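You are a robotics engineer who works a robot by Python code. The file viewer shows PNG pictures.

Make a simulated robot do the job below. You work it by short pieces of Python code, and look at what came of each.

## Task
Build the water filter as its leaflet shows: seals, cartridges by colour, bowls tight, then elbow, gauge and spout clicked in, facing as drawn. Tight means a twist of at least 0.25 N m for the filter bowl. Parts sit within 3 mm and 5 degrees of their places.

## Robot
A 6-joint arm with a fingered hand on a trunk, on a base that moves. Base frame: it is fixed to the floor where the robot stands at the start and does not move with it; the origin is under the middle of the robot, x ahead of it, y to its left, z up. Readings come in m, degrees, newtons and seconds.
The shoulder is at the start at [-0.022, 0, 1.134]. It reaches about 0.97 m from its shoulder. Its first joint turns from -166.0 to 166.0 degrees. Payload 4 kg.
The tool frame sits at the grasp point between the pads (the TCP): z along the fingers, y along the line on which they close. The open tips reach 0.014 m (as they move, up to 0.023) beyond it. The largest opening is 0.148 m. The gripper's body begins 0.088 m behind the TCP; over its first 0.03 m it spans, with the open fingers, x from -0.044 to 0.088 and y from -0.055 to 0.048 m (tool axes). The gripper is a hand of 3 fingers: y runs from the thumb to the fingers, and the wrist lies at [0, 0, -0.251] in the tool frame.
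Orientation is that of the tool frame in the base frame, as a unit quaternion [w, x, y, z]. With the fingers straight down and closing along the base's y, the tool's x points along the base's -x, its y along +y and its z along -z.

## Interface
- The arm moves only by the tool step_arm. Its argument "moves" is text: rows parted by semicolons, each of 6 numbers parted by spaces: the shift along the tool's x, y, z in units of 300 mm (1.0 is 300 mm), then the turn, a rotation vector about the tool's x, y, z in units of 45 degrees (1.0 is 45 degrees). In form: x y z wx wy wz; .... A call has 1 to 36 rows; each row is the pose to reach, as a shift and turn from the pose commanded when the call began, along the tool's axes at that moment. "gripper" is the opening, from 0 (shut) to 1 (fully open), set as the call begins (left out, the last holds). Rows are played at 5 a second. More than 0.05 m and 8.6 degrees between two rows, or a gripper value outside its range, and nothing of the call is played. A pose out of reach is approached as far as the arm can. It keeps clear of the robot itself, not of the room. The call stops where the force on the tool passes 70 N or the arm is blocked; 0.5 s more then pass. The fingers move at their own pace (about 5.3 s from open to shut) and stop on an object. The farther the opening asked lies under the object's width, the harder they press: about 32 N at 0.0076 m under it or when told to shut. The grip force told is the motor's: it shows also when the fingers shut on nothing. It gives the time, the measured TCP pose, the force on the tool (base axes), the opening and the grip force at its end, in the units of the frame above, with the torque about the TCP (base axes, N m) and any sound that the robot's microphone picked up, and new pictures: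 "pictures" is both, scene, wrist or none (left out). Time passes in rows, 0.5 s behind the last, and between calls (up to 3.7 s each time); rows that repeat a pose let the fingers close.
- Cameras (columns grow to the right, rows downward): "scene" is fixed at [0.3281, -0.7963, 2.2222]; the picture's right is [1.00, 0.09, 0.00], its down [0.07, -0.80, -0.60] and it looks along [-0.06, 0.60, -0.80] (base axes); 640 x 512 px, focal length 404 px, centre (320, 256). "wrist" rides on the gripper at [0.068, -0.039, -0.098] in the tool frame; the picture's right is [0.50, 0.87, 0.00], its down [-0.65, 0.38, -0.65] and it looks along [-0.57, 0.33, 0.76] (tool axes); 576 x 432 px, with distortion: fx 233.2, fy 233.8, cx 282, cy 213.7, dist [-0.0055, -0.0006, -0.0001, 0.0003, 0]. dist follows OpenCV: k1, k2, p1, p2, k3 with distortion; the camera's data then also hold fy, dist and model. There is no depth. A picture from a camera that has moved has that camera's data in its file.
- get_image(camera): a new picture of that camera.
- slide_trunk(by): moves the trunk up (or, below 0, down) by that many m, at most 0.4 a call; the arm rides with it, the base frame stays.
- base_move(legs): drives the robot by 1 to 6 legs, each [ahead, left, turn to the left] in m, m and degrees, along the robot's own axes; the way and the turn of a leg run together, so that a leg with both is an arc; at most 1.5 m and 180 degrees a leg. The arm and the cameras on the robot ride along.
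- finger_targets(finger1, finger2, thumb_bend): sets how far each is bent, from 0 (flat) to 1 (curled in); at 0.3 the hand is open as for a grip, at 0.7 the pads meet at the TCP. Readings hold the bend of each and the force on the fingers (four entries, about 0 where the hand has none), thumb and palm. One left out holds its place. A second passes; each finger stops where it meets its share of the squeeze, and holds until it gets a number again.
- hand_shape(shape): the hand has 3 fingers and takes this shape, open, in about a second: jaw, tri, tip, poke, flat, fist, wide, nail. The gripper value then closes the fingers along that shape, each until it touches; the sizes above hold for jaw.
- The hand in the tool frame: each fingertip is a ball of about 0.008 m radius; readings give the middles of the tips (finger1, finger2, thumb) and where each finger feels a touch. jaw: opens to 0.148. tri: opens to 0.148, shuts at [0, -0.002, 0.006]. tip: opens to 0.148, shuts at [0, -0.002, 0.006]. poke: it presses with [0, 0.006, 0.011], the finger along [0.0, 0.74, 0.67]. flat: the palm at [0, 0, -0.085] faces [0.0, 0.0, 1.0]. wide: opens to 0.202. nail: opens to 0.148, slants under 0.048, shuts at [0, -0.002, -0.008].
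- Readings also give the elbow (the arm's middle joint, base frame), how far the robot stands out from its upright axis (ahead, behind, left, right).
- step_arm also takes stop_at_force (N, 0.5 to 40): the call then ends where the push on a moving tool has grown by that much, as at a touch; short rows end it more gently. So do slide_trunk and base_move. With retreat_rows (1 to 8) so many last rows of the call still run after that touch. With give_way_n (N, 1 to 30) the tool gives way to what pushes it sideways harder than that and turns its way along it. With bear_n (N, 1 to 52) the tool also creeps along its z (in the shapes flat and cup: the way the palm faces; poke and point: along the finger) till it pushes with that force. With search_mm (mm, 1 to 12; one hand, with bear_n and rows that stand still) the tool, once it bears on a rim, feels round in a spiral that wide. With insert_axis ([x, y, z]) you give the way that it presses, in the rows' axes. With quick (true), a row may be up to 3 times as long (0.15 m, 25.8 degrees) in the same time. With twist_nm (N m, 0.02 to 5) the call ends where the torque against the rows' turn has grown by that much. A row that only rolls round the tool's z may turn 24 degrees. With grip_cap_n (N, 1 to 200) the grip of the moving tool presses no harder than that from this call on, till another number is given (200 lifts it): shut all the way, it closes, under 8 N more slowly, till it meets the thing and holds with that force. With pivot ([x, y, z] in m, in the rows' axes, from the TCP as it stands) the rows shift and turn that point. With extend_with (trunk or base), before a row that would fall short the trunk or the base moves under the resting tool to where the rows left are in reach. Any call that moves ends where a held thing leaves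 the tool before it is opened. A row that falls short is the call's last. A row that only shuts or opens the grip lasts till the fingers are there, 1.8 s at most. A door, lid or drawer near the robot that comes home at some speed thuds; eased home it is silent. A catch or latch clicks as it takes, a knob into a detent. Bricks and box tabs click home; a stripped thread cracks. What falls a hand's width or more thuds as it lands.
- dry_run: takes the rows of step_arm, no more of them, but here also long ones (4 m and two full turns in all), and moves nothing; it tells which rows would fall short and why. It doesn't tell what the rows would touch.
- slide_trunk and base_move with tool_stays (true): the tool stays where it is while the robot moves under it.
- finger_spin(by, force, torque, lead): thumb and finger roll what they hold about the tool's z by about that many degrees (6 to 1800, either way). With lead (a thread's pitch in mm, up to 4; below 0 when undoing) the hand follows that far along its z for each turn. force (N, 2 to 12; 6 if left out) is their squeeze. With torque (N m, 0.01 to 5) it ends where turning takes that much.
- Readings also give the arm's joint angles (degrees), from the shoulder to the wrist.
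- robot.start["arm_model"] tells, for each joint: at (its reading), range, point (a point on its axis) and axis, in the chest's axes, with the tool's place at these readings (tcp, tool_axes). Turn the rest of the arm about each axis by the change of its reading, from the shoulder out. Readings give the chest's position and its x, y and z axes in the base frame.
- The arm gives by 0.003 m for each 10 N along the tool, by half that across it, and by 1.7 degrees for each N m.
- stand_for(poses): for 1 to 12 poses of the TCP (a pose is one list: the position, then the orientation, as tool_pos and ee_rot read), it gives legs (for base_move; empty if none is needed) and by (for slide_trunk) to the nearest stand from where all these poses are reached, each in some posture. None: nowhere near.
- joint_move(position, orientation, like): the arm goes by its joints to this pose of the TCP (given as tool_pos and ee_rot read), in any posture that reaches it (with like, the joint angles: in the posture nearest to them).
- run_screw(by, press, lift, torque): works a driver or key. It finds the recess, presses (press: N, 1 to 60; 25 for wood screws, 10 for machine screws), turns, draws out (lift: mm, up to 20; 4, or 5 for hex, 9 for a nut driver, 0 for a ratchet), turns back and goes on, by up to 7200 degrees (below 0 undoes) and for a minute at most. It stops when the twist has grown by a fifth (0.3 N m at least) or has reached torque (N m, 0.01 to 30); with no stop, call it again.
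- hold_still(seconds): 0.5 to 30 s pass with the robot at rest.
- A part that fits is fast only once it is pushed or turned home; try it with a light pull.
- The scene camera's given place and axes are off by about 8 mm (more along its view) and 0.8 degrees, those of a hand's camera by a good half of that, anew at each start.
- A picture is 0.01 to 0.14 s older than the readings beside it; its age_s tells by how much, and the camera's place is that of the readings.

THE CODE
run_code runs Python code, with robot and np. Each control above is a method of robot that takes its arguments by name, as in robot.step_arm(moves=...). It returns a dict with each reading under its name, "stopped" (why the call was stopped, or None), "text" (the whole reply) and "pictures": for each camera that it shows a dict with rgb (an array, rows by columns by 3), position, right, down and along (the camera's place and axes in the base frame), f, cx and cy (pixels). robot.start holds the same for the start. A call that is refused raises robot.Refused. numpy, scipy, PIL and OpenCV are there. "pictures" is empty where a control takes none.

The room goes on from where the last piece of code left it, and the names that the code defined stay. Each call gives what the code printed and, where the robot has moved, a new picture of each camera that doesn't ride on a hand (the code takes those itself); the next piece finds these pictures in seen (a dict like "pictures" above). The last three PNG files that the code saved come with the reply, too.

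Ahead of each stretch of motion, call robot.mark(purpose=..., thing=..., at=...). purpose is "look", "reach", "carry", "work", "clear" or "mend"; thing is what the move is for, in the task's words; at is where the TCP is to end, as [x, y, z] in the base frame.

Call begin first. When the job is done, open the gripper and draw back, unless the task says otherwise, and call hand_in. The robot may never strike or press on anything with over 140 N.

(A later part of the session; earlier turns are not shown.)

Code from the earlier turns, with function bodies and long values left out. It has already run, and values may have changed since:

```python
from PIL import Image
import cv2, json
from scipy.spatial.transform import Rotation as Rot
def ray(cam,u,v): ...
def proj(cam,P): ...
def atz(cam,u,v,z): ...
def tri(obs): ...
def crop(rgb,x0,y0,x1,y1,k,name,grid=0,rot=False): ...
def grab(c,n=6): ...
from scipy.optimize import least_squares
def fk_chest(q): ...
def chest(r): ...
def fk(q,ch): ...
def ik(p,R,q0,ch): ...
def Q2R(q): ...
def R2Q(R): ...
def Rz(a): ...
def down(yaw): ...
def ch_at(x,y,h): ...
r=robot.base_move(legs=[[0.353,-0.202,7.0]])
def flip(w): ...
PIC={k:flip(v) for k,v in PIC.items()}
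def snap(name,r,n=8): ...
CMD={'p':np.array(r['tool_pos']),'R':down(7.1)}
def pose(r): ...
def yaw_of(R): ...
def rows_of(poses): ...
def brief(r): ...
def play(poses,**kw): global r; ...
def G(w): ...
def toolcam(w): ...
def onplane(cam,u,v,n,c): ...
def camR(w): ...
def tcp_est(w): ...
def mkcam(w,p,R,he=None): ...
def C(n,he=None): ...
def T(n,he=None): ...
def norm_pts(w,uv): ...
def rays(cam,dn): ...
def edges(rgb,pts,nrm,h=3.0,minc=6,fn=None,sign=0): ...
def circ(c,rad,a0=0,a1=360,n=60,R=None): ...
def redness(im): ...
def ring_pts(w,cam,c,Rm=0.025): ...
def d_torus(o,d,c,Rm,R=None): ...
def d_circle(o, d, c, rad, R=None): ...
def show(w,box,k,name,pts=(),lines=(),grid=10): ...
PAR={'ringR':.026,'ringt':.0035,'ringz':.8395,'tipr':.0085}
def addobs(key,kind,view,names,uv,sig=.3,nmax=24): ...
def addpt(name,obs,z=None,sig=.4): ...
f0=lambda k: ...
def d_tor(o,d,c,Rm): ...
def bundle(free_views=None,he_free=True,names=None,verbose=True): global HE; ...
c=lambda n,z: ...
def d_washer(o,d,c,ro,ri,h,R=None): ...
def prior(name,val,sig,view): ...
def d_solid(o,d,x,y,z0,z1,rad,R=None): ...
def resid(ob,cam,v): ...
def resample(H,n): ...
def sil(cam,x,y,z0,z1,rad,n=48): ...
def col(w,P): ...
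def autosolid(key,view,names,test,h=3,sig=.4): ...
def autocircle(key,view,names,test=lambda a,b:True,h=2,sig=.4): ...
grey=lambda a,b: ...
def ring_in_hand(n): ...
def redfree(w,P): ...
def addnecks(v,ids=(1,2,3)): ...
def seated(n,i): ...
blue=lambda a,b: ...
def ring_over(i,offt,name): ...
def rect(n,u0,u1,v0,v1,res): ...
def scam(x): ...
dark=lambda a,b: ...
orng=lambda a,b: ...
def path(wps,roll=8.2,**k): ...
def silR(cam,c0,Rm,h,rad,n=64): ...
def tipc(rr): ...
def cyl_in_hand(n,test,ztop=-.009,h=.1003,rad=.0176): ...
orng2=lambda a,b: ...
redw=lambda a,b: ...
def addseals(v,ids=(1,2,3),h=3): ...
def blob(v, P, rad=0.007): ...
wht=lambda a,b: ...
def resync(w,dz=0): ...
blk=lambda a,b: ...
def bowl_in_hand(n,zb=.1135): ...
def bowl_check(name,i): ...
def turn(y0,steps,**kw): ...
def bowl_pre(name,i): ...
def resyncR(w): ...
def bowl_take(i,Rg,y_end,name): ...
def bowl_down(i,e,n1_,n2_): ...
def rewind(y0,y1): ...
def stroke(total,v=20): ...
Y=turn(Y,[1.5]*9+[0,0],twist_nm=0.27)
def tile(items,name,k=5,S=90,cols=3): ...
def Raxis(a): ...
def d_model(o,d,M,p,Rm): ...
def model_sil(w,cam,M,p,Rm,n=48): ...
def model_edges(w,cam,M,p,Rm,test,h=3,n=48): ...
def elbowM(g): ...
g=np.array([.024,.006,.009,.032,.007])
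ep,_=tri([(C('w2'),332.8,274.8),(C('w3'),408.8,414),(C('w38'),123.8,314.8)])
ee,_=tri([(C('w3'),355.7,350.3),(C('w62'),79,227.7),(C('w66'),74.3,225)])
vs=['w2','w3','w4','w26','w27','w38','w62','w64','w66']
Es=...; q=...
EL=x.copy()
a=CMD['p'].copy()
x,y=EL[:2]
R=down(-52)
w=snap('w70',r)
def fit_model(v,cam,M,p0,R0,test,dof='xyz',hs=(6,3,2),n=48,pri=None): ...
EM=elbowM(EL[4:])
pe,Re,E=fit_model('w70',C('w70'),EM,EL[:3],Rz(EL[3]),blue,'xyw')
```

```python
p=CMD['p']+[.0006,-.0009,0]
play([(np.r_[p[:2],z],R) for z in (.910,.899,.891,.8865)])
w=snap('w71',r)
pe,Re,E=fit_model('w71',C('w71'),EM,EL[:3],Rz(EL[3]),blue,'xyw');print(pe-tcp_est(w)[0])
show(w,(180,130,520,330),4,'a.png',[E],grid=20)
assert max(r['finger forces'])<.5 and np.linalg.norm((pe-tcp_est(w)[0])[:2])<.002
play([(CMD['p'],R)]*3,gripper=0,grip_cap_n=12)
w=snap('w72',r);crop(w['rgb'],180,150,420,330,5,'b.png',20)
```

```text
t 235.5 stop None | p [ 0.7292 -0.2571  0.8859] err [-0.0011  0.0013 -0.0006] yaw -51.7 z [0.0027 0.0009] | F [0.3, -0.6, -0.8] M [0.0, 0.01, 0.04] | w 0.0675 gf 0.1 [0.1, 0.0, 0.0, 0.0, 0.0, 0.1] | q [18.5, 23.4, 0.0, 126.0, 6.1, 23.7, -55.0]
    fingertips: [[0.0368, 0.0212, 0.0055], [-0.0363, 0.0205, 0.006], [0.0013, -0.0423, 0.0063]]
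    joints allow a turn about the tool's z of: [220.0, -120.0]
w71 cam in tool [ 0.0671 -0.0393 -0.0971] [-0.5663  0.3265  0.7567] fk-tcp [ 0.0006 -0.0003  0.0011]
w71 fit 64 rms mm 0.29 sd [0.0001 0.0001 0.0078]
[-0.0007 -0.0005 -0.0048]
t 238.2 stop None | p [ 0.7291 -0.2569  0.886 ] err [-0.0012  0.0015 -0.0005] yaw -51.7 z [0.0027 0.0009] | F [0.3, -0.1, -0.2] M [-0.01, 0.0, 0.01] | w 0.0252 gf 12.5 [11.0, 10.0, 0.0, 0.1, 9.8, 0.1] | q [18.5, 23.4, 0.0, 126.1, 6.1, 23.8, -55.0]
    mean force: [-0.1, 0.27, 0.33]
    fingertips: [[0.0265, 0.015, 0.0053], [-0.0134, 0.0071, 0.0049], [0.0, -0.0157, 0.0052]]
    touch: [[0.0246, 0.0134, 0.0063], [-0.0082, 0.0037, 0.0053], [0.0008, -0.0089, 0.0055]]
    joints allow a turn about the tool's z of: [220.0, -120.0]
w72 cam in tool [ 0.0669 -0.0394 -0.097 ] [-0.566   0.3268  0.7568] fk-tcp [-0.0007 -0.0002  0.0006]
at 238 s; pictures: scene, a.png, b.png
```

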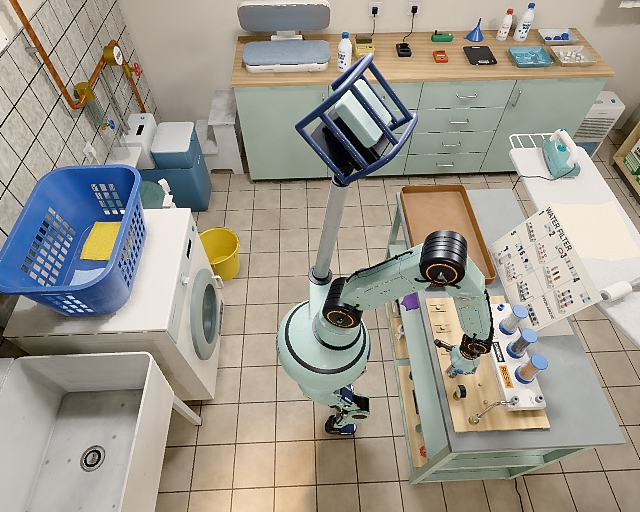

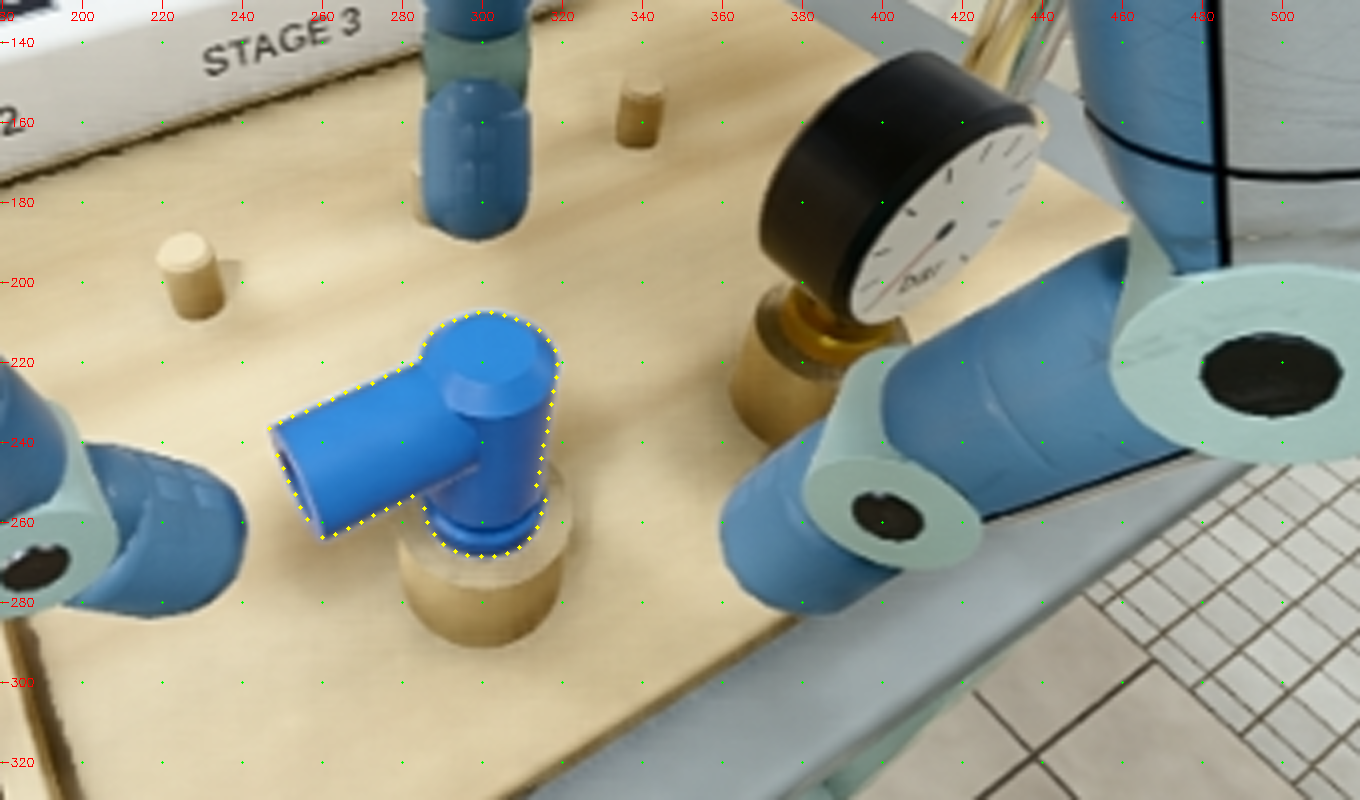

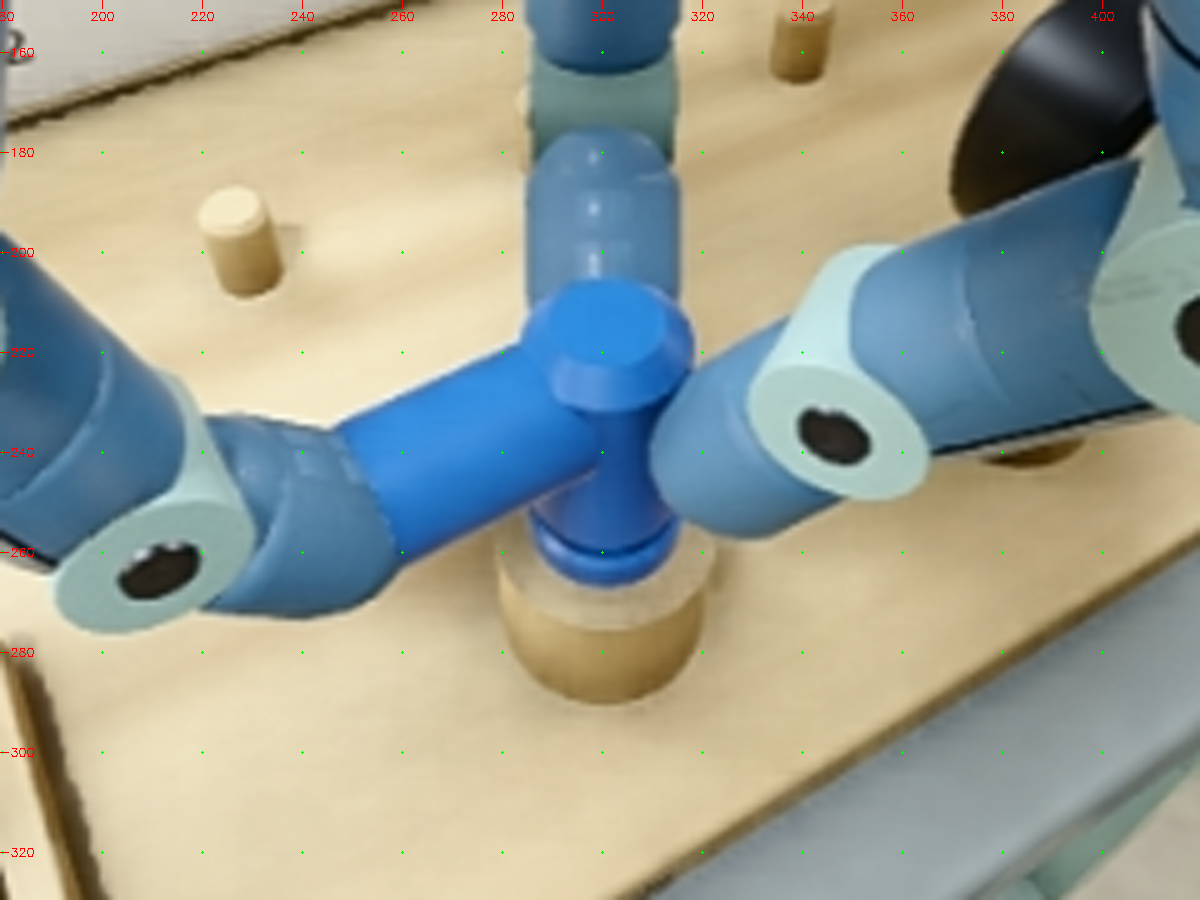

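```python
resync(PIC['w72']);a=CMD['p'].copy();n=c('in','sockz')
robot.mark(purpose='carry',thing='elbow',at=[n[0],n[1],0.925])
play([(a+[0,0,.004],R),(a+[0,0,.012],R)]+[q_ for q_ in path([(np.r_[a[:2],0.955],R),([.775,-.06,.98],R),([.85,.016,.98],R),(np.r_[n[:2]+[0,.003],0.972],R),(np.r_[n[:2],0.952],R)],step=0.034,blend=0.022) if q_[0][2]>a[2]+.02],grip_cap_n=24)
w=snap('w73',r);crop(w['rgb'],0,0,576,432,2,'a.png',20);crop(w['rgb'],230,190,350,320,9,'b.png',10)
```

```text
resync [-0.0013  0.0007 -0.0003]
t 242.0 stop None | p [ 0.921  -0.0001  0.9519] err [ 0.      0.0012 -0.0001] yaw -51.8 z [-0.0027 -0.0009] | F [-0.2, 0.2, -0.4] M [-0.02, 0.02, 0.0] | w 0.0249 gf 23.7 [23.6, 20.7, 0.0, 0.0, 20.9, 0.0] | q [-10.4, 39.8, 0.0, 76.7, -1.6, 56.7, -19.8]
    fingertips: [[0.026, 0.0153, 0.0052], [-0.0117, 0.0074, 0.0044], [-0.0001, -0.0142, 0.0039]]
    touch: [[0.0234, 0.0132, 0.0056], [-0.008, 0.0046, 0.0054], [-0.0004, -0.0096, 0.0058]]
    joints allow a turn about the tool's z of: [190.0, -150.0]
w73 cam in tool [ 0.0685 -0.0401 -0.097 ] [-0.5658  0.3275  0.7567] fk-tcp [-0.0006 -0.0005  0.0007]
at 242 s; pictures: scene, a.png, b.png
```

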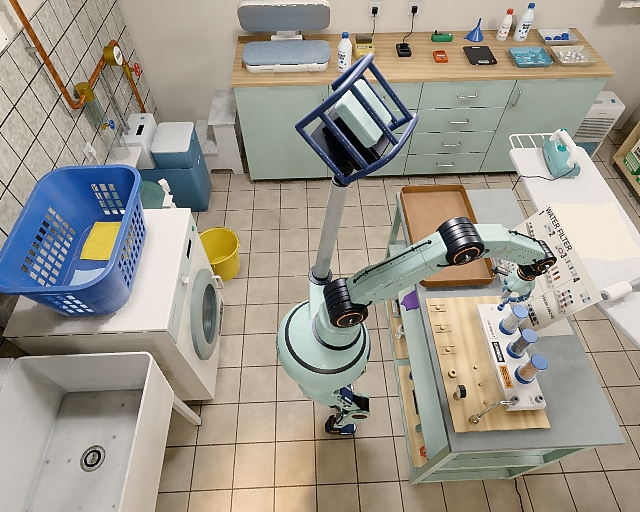

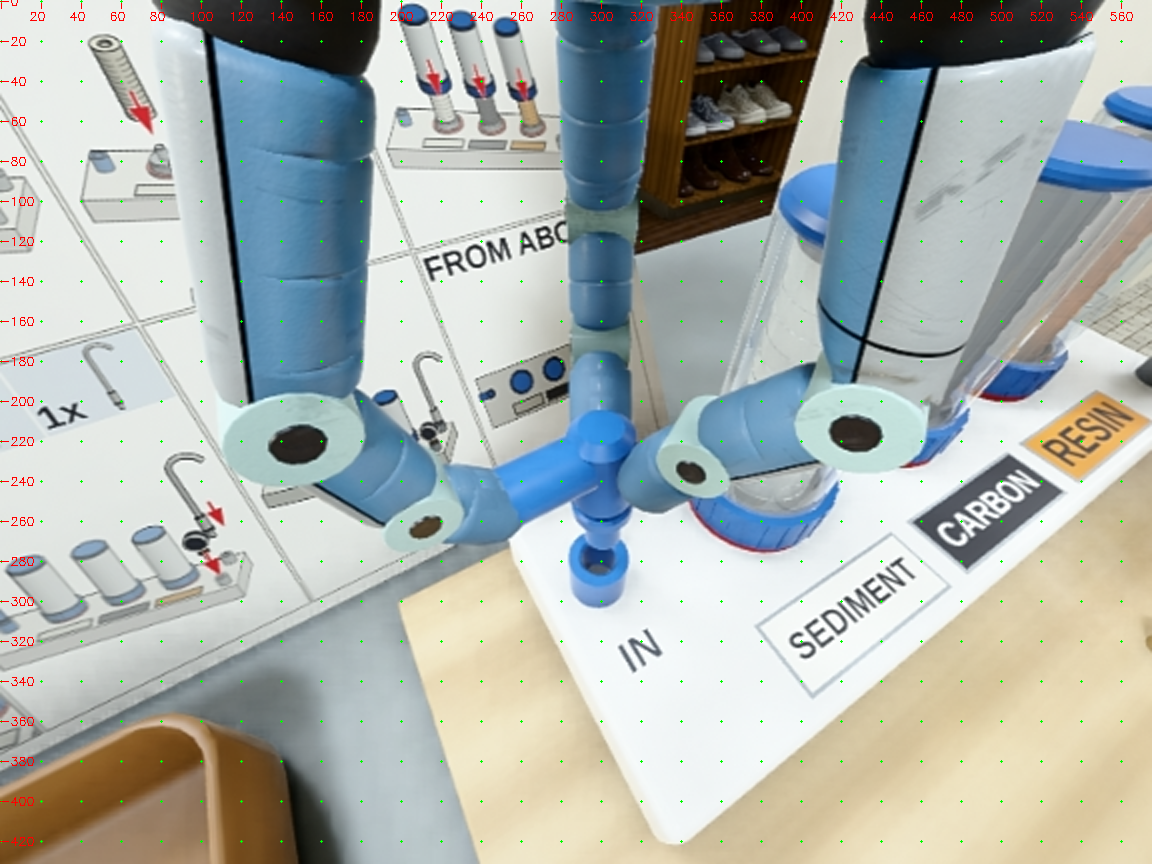

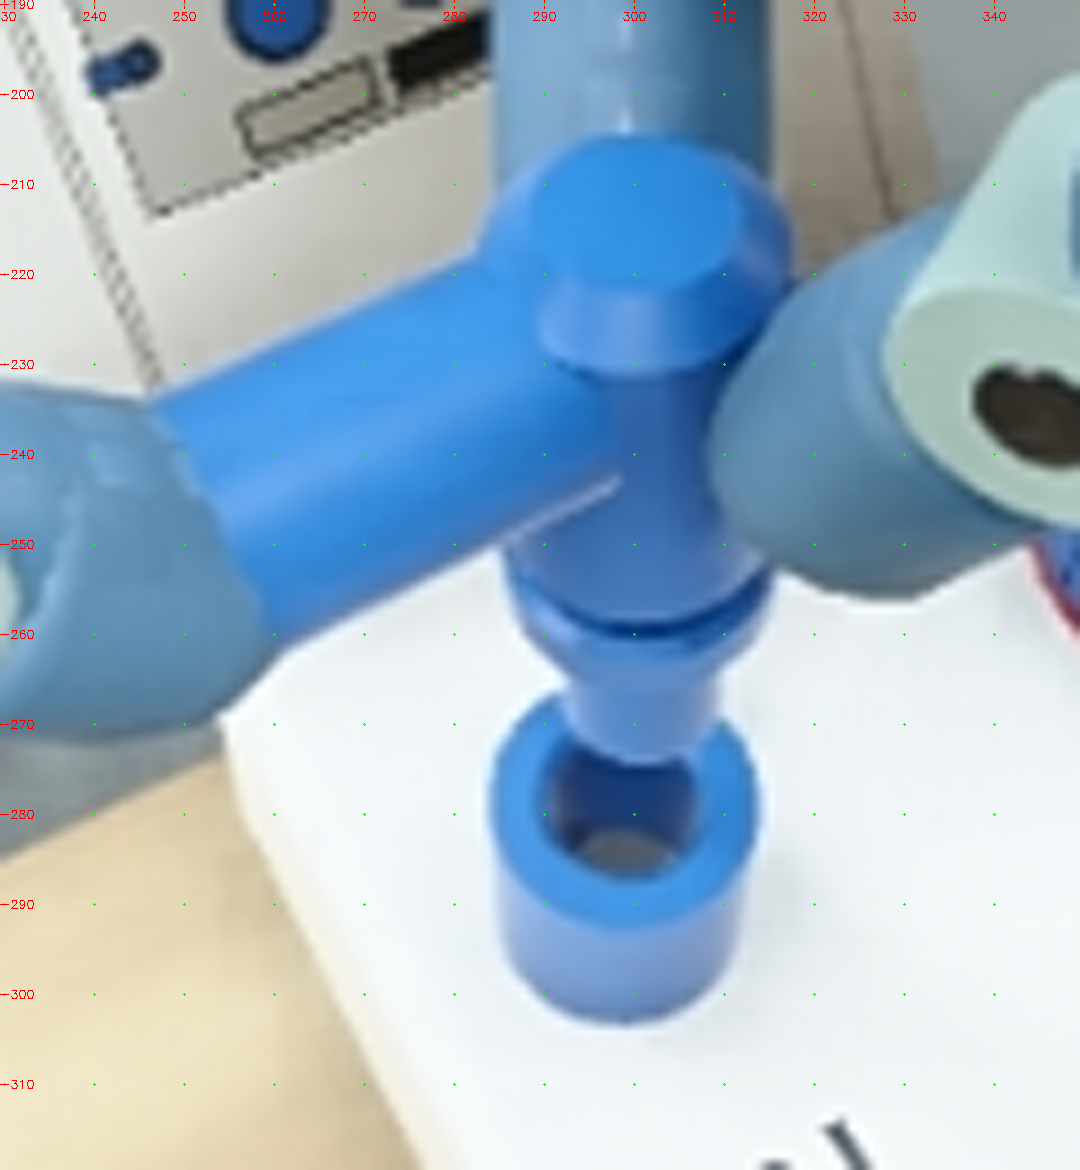

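```python
autosolid('insock','w73',['inx','iny','topz','sockz','sockr'],blue);bundle(['w73'],False)
sat=lambda a,b:(a[:,2]-a[:,0]>60)&(a[:,2]-a[:,1]>38)&(b[:,2]-b[:,0]<22)
def heading(Rm): return np.degrees(np.arctan2(Rm[1,0],Rm[0,0]))
for v in ('w71','w72','w73'):
    pp,RR=PIC[v].get('pose') or tcp_est(PIC[v]);M=EM+([((0,0,-.046),(0,0,1),.02,.0055)] if v=='w73' else [])
    pe,Re,E=fit_model(v,C(v),M,pp+[0,0,-.005],Rz(98),sat,'all',hs=(3,2,2),n=64,pri=[.002]*3+[.03]*3)
    print(pe-pp,'axis',Re[:,2],'heading',heading(Re),'tip-socket',pe+Re@[0,0,-.046]-c('in','sockz'))
show(PIC['w73'],(230,190,350,320),8,'a.png',[E,model_sil(PIC['w73'],C('w73'),M,pe,Re)[0]],[sil(C('w73'),PAR['inx'],PAR['iny'],PAR['topz'],PAR['sockz'],PAR['sockr'])[0]])
```

```text
w73 dp [ 1.4 -0.4  0.4] [-0.01 -0.05  0.  ] p [ 0.9216 -0.0009  0.9525]

worst [(0.4, 'inx', 'w73')]
w71 fit 74 rms mm 0.2 sd [0.0003 0.0001 0.0004 0.0065 0.0084 0.0091]
[ 0.0004 -0.0009 -0.0067] axis [-0.0003 -0.0006  1.    ] heading 97.03283747534351 tip-socket [-0.1915 -0.2574 -0.0568]
w72 fit 51 rms mm 0.17 sd [0.0005 0.0003 0.0006 0.0079 0.0122 0.0136]
[ 0.0007 -0.0008 -0.0047] axis [0.0069 0.022  0.9997] heading 97.58294736648229 tip-socket [-0.1916 -0.2582 -0.0547]
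w73 fit 45 rms mm 0.16 sd [0.0006 0.0003 0.0007 0.0085 0.0157 0.016 ]
[ 0.0008 -0.0004 -0.0042] axis [0.0222 0.0298 0.9993] heading 98.26267815809936 tip-socket [ 0.0004 -0.0014  0.0121]
at 242 s; pictures: a.png
```

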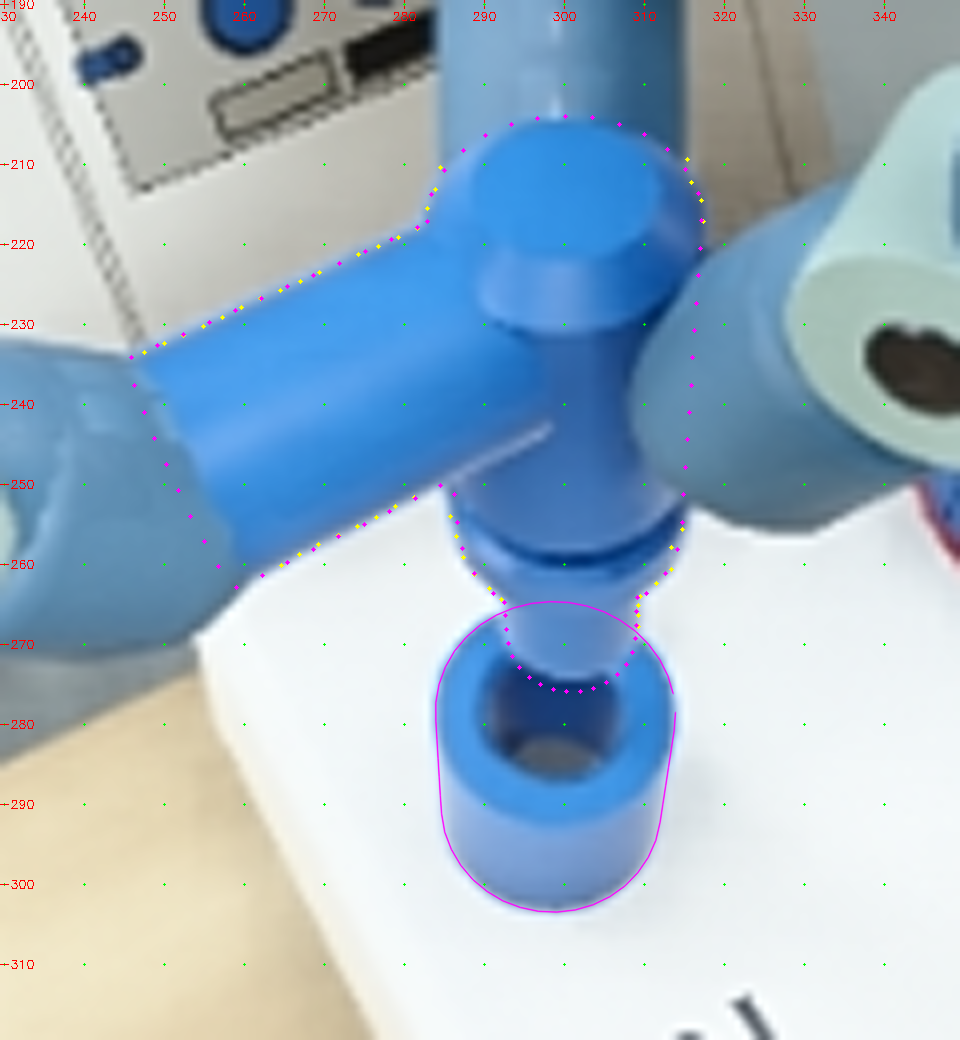

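```python
def align(v,tip,axis,target,dyaw=0,k=.8):
    # new commanded pose that stands the part's axis upright and puts its tip over the target
    pp,RR=PIC[v].get('pose') or tcp_est(PIC[v]);D=Rz(dyaw)@Rot.from_rotvec(k*np.cross(axis,[0,0,1])).as_matrix()
    p=np.r_[target[:2],tip[2]]+D@(pp-tip);return CMD['p']+(p-pp),D@CMD['R']
p,R=align('w73',pe+Re@[0,0,-.046],Re[:,2],c('in','sockz'),0,.75);print(p-CMD['p'])
play([(np.r_[p[:2],z],R) for z in (.948,.944,.940,.936,.932,.928,.924,.921)],stop_at_force=6)
w=snap('w74',r);crop(w['rgb'],230,190,350,320,8,'a.png',10)
```

```text
[-0.0012  0.0003  0.    ]
t 243.9 stop None | p [ 0.92   -0.0018  0.922 ] err [ 0.0003 -0.0008  0.001 ] yaw -51.7 z [0.0193 0.0262] | F [0.2, 2.4, 2.6] M [0.12, -0.01, 0.0] | w 0.0251 gf 23.4 [26.6, 20.7, 0.0, 0.0, 21.3, 0.0] | q [-9.8, 41.1, 0.0, 79.7, -0.2, 50.7, -21.2]
    fingertips: [[0.0266, 0.0149, 0.0049], [-0.0117, 0.0074, 0.0044], [0.0, -0.0129, 0.0035]]
    touch: [[0.0239, 0.0125, 0.0061], [-0.0067, 0.005, 0.005], [-0.0003, -0.0095, 0.0043]]
    joints allow a turn about the tool's z of: [190.0, -150.0]
w74 cam in tool [ 0.0693 -0.037  -0.098 ] [-0.5678  0.3248  0.7564] fk-tcp [0.0002 0.0006 0.0012]
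at 244 s; pictures: scene, a.png
```

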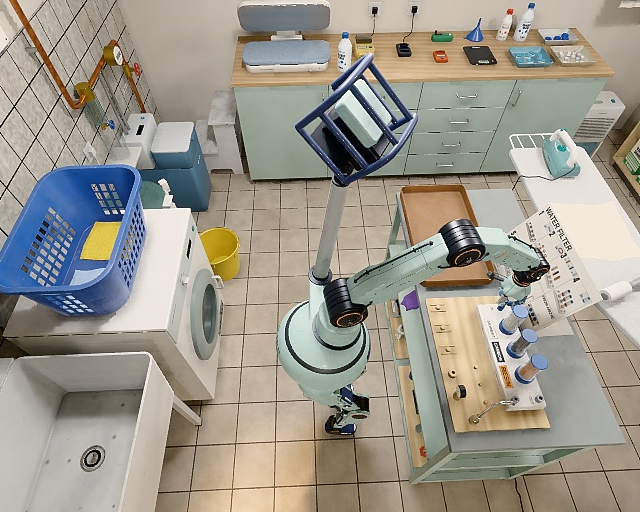

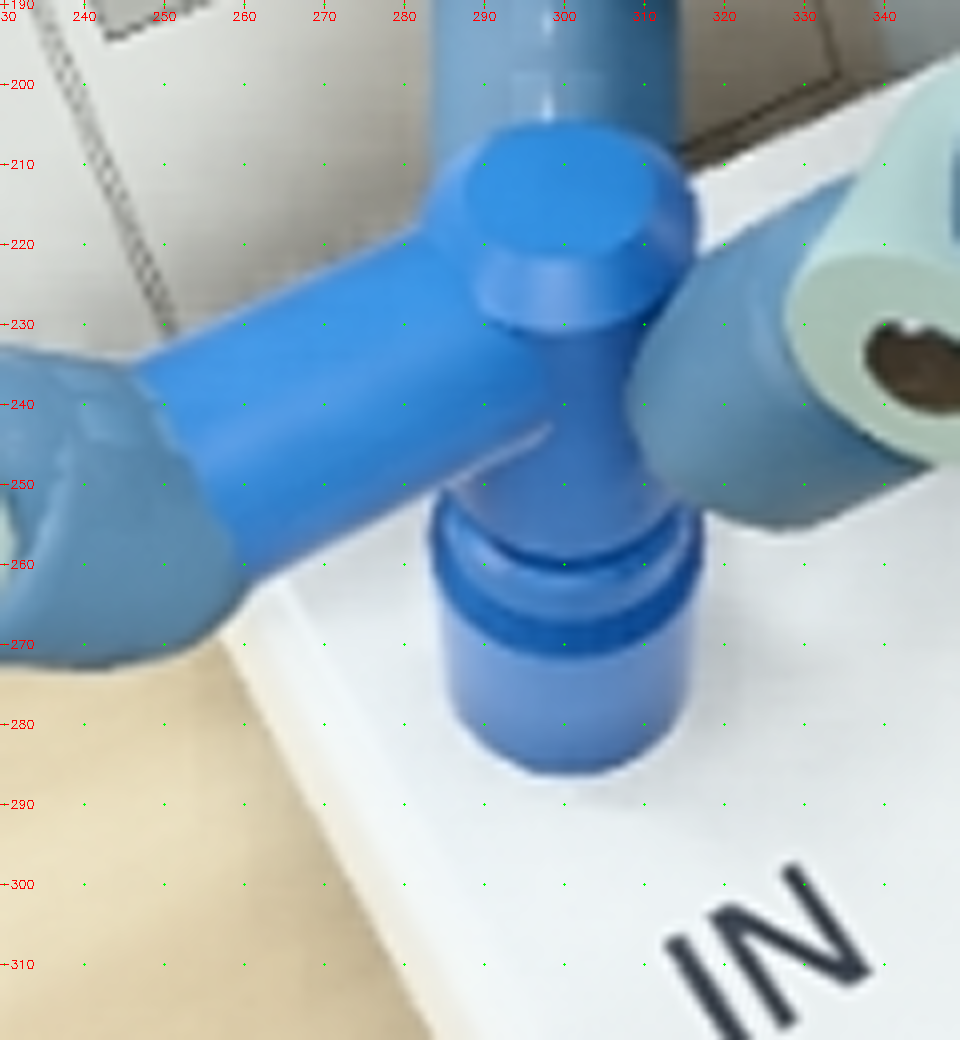

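```python
pp,RR=tcp_est(PIC['w74']);pe,Re,E=fit_model('w74',C('w74'),elbowM(np.r_[.018,EL[5:]]),pp+[0,0,-.0042],Rz(98),sat,'xyw',hs=(3,2,2),n=64);print(pe-c('in','sockz'),heading(Re))
assert abs(heading(Re)-98)<2.5
robot.mark(purpose='work',thing='elbow',at=[PAR['inx'],PAR['iny'],0.921])
p=CMD['p']+[0,.0005,0]
play([(p-[0,0,d],R) for d in (.0015,.003,.0045,.0045,.0045)])
print(r['text'])
w=snap('w75',r);crop(w['rgb'],230,190,350,320,8,'a.png',10)
```

```text
w74 fit 30 rms mm 0.15 sd [0.0003 0.0002 0.0131]
[0.0001 0.0002 0.0283] 99.62907243933543
t 244.9 stop None | p [ 0.9188 -0.0014  0.922 ] err [-0.0009 -0.0009  0.0055] yaw -51.7 z [0.0202 0.028 ] | F [-3.4, 0.0, 9.2] M [0.11, 0.05, 0.07] | w 0.0251 gf 24.1 [26.9, 21.1, 0.0, 0.0, 24.1, 0.1] | q [-9.8, 41.3, 0.0, 79.7, 0.0, 50.5, -21.3]
    mean force: [-2.74, 0.14, 10.06]
    fingertips: [[0.0266, 0.0149, 0.0049], [-0.0117, 0.0074, 0.0044], [0.0001, -0.0134, 0.0046]]
    touch: [[0.0242, 0.0132, 0.0057], [-0.0077, 0.0055, 0.0051], [-0.0009, -0.0097, 0.0033]]
    joints allow a turn about the tool's z of: [190.0, -150.0]
    heard: snap
t: 244.9
tool_pos: [0.9188, -0.0014, 0.922]
ee_rot: [0.003, 0.436, 0.9, 0.017]
wrist_force: [-3.4, 0.0, 9.2]
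mean force: [-2.74, 0.14, 10.06]
moment: [0.11, 0.05, 0.07]
grip_width: 0.0251
gripper_force: 24.1
shape: jaw
bend: [0.58, 0.68, 0.65]
finger forces: [26.9, 21.1, 0.0, 0.0, 24.1, 0.1]
fingertips: [[0.0266, 0.0149, 0.0049], [-0.0117, 0.0074, 0.0044], [0.0001, -0.0134, 0.0046]]
touch: [[0.0242, 0.0132, 0.0057], [-0.0077, 0.0055, 0.0051], [-0.0009, -0.0097, 0.0033]]
joint angles: [-9.8, 41.3, 0.0, 79.7, 0.0, 50.5, -21.3]
elbow: [0.633, -0.0967, 1.3562]
joints allow a turn about the tool's z of: [190.0, -150.0]
trunk travel left (down, up): [-0.282, 0.035]
robot x, y, heading: [0.3669, -0.1783, 7.2]
stands out: [0.629, 0.273, 0.361, 0.26]
chest position: [0.311, -0.1859, 1.137]
chest axes: [[0.9847, 0.1235, -0.123], [-0.1245, 0.9922, 0.0001], [0.122, 0.0152, 0.9924]]
heard: snap
w75 cam in tool [ 0.0681 -0.0377 -0.0966] [-0.5665  0.3258  0.7568] fk-tcp [ 0.0016 -0.0003 -0.0009]
at 245 s; pictures: scene, a.png
```

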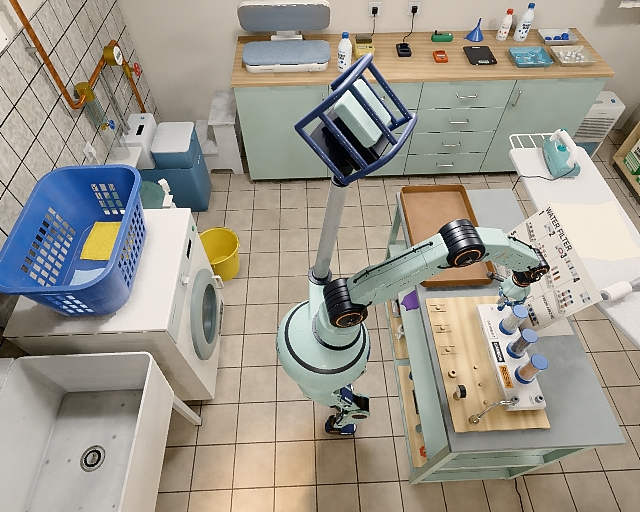

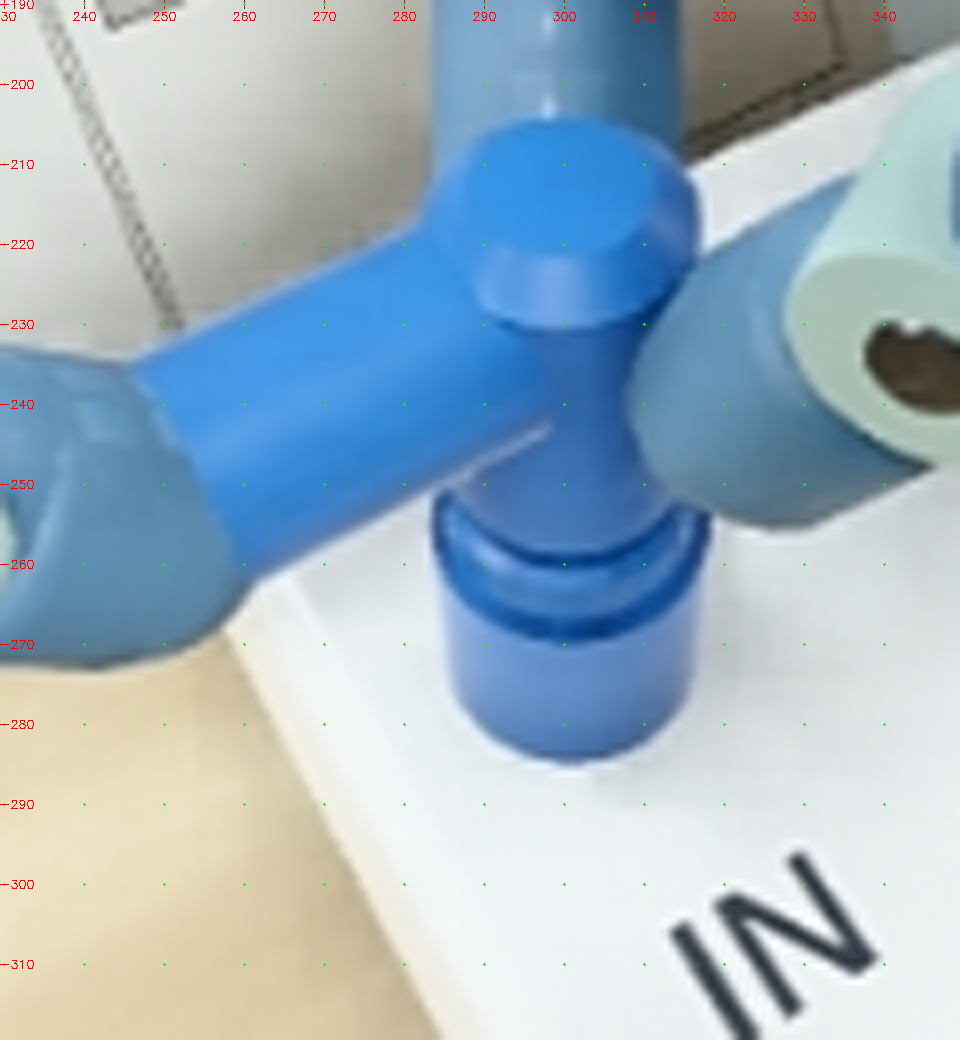

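```python
p=CMD['p'].copy()
play([(p+[0,0,d],R) for d in (.003,.0055,.0055,.0055)])
w=snap('w76',r);crop(w['rgb'],230,190,350,320,8,'a.png',10)
```

```text
t 245.8 stop None | p [ 0.9189 -0.0014  0.9225] err [-0.0008 -0.0009  0.0005] yaw -51.9 z [0.0194 0.0262] | F [-3.1, -0.3, -1.2] M [0.05, 0.01, 0.05] | w 0.0248 gf 24.0 [25.5, 19.8, 0.0, 0.1, 22.2, 0.0] | q [-9.9, 41.2, 0.0, 79.6, -0.2, 50.9, -21.2]
    mean force: [-2.72, 0.54, -0.64]
    fingertips: [[0.0266, 0.0149, 0.0049], [-0.0117, 0.0074, 0.0044], [0.0001, -0.0134, 0.0046]]
    touch: [[0.024, 0.0126, 0.0046], [-0.0076, 0.0046, 0.0039], [0.001, -0.0094, 0.0056]]
    joints allow a turn about the tool's z of: [190.0, -150.0]
w76 cam in tool [ 0.0683 -0.0377 -0.0969] [-0.565   0.3259  0.7581] fk-tcp [ 0.002  -0.0001  0.0005]
at 246 s; pictures: scene, a.png
```

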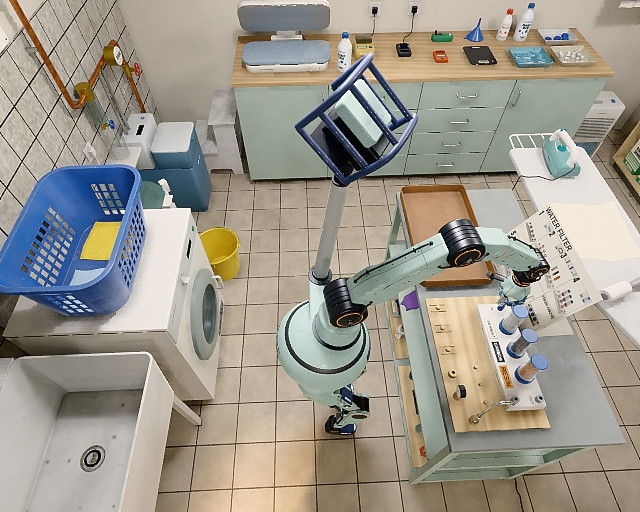

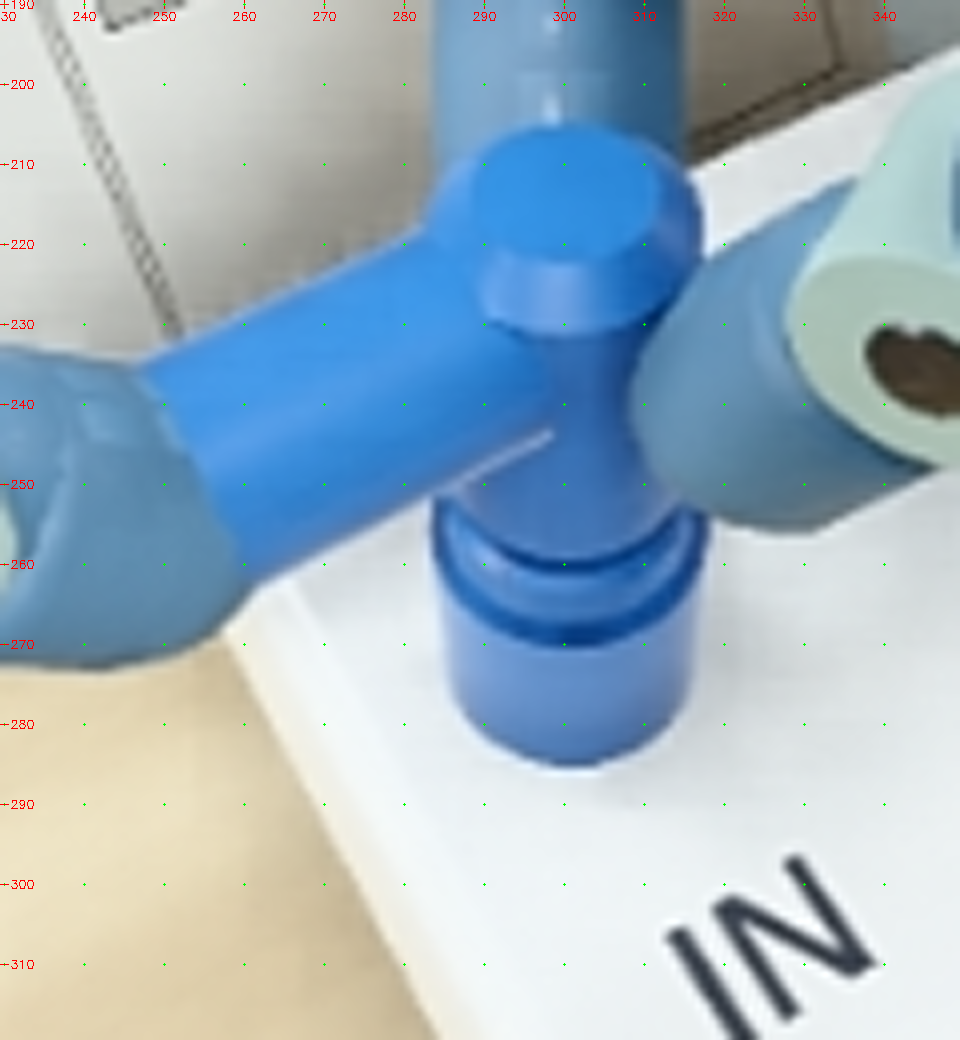

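```python
p=CMD['p'].copy()
play([(p+[-.0005,0,.0016],R)]*3)
w=snap('w77',r);crop(w['rgb'],230,190,350,320,8,'a.png',10)
```

```text
t 246.5 stop None | p [ 0.9209 -0.0002  0.9209] err [ 0.0017  0.0003 -0.0027] yaw -51.9 z [0.0212 0.0253] | F [-1.3, 0.3, -5.9] M [0.02, -0.03, 0.07] | w 0.0245 gf 24.5 [25.0, 19.7, 0.0, 0.0, 20.9, 0.0] | q [-9.9, 41.0, 0.0, 79.8, -0.3, 50.7, -21.0]
    mean force: [-1.16, 0.05, -5.4]
    fingertips: [[0.0266, 0.0149, 0.0049], [-0.0117, 0.0074, 0.0044], [0.0001, -0.0134, 0.0046]]
    touch: [[0.0234, 0.0125, 0.0052], [-0.0087, 0.0057, 0.0043], [0.0003, -0.009, 0.0046]]
    joints allow a turn about the tool's z of: [190.0, -150.0]
w77 cam in tool [ 0.0686 -0.04   -0.0989] [-0.5649  0.3252  0.7584] fk-tcp [ 0.0006 -0.0017  0.0029]
at 247 s; pictures: scene, a.png
```

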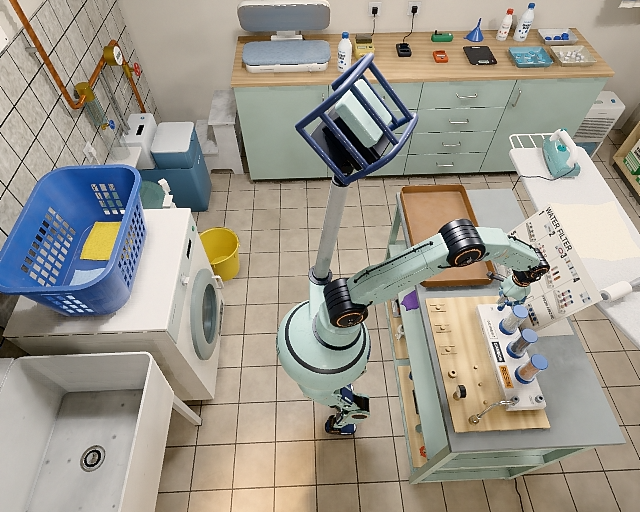

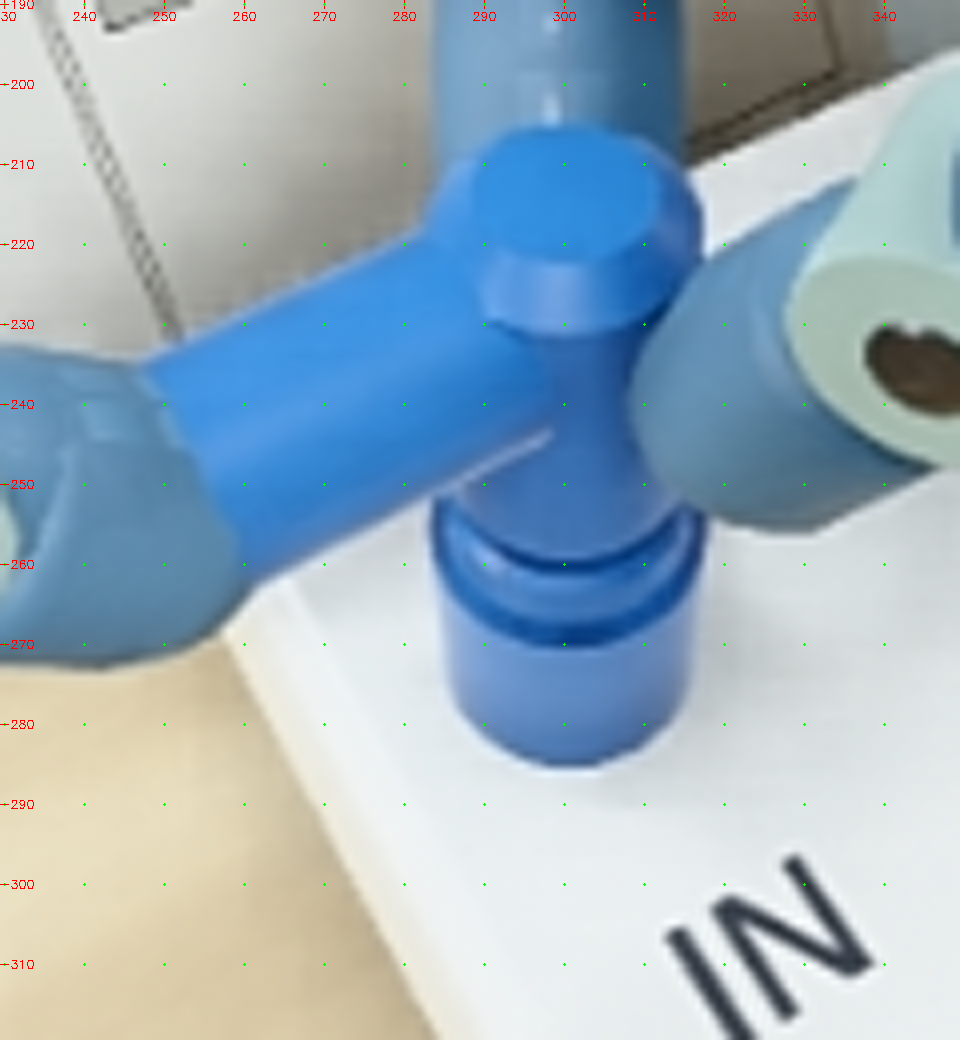

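```python
p=CMD['p']-[0,0,.0016]
robot.mark(purpose='clear',thing='elbow',at=[p[0],p[1],0.96])
play([(p,R)]*5,gripper=G(0.066),grip_cap_n=10)
assert max(r['finger forces'])<.5 and r['fingertips'][0][0]>.033
w=snap('w78',r)
play([(p+[0,.001,.008],R),(p+[-.001,.002,.022],down(-52)),(p+[-.003,.004,.036],down(-52))]);R=down(-52)
w=snap('w79',r)
for v in ('w78','w79'):
    pe,Re,E=fit_model(v,C(v),elbowM(np.r_[.018,EL[5:]]),c('in','sockz')+[0,0,.0275],Rz(98),sat,'xyzw',hs=(4,2,2),n=64);print(pe-c('in','sockz'),heading(Re))
show(PIC['w78'],(220,170,380,320),7,'a.png');crop(w['rgb'],0,0,576,432,2,'b.png',20)
```

```text
t 248.0 stop None | p [ 0.921  -0.0001  0.9214] err [ 0.0018  0.0004 -0.0006] yaw -52.0 z [0.0212 0.0253] | F [0.5, -0.5, -0.6] M [0.03, 0.01, 0.03] | w 0.0659 gf 0.0 [0.0, 0.0, 0.1, 0.0, 0.0, 0.0] | q [-9.9, 41.0, 0.0, 79.7, -0.4, 50.7, -20.9]
    mean force: [-0.07, -0.19, -0.2]
    fingertips: [[0.0359, 0.0212, 0.0062], [-0.0351, 0.02, 0.0061], [-0.0008, -0.0411, 0.0064]]
    joints allow a turn about the tool's z of: [190.0, -150.0]
w78 cam in tool [ 0.0682 -0.0379 -0.0986] [-0.5665  0.3266  0.7566] fk-tcp [ 0.0013 -0.002   0.0031]
t 249.0 stop None | p [0.9162 0.0033 0.958 ] err [-0.     -0.0002 -0.    ] yaw -51.8 z [-0.0017 -0.0036] | F [0.6, 0.6, -0.4] M [-0.03, -0.03, -0.03] | w 0.0656 gf 0.0 [0.0, 0.0, 0.1, 0.0, 0.1, 0.0] | q [-10.9, 38.8, 0.0, 77.6, -1.7, 56.7, -19.2]
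    fingertips: [[0.0359, 0.0212, 0.0062], [-0.0351, 0.02, 0.0061], [-0.0008, -0.0411, 0.0064]]
    joints allow a turn about the tool's z of: [190.0, -150.0]
w79 cam in tool [ 0.0684 -0.0389 -0.0978] [-0.5664  0.3286  0.7558] fk-tcp [ 0.0012 -0.0012  0.0009]
w78 fit 55 rms mm 0.18 sd [0.0003 0.0001 0.0004 0.0073]
[0.0013 0.0008 0.0265] 99.20826009563764
w79 fit 58 rms mm 0.17 sd [0.0003 0.0001 0.0004 0.0064]
[-0.0008 -0.0001  0.0276] 99.05814350512003
at 249 s; pictures: scene, a.png, b.png
```

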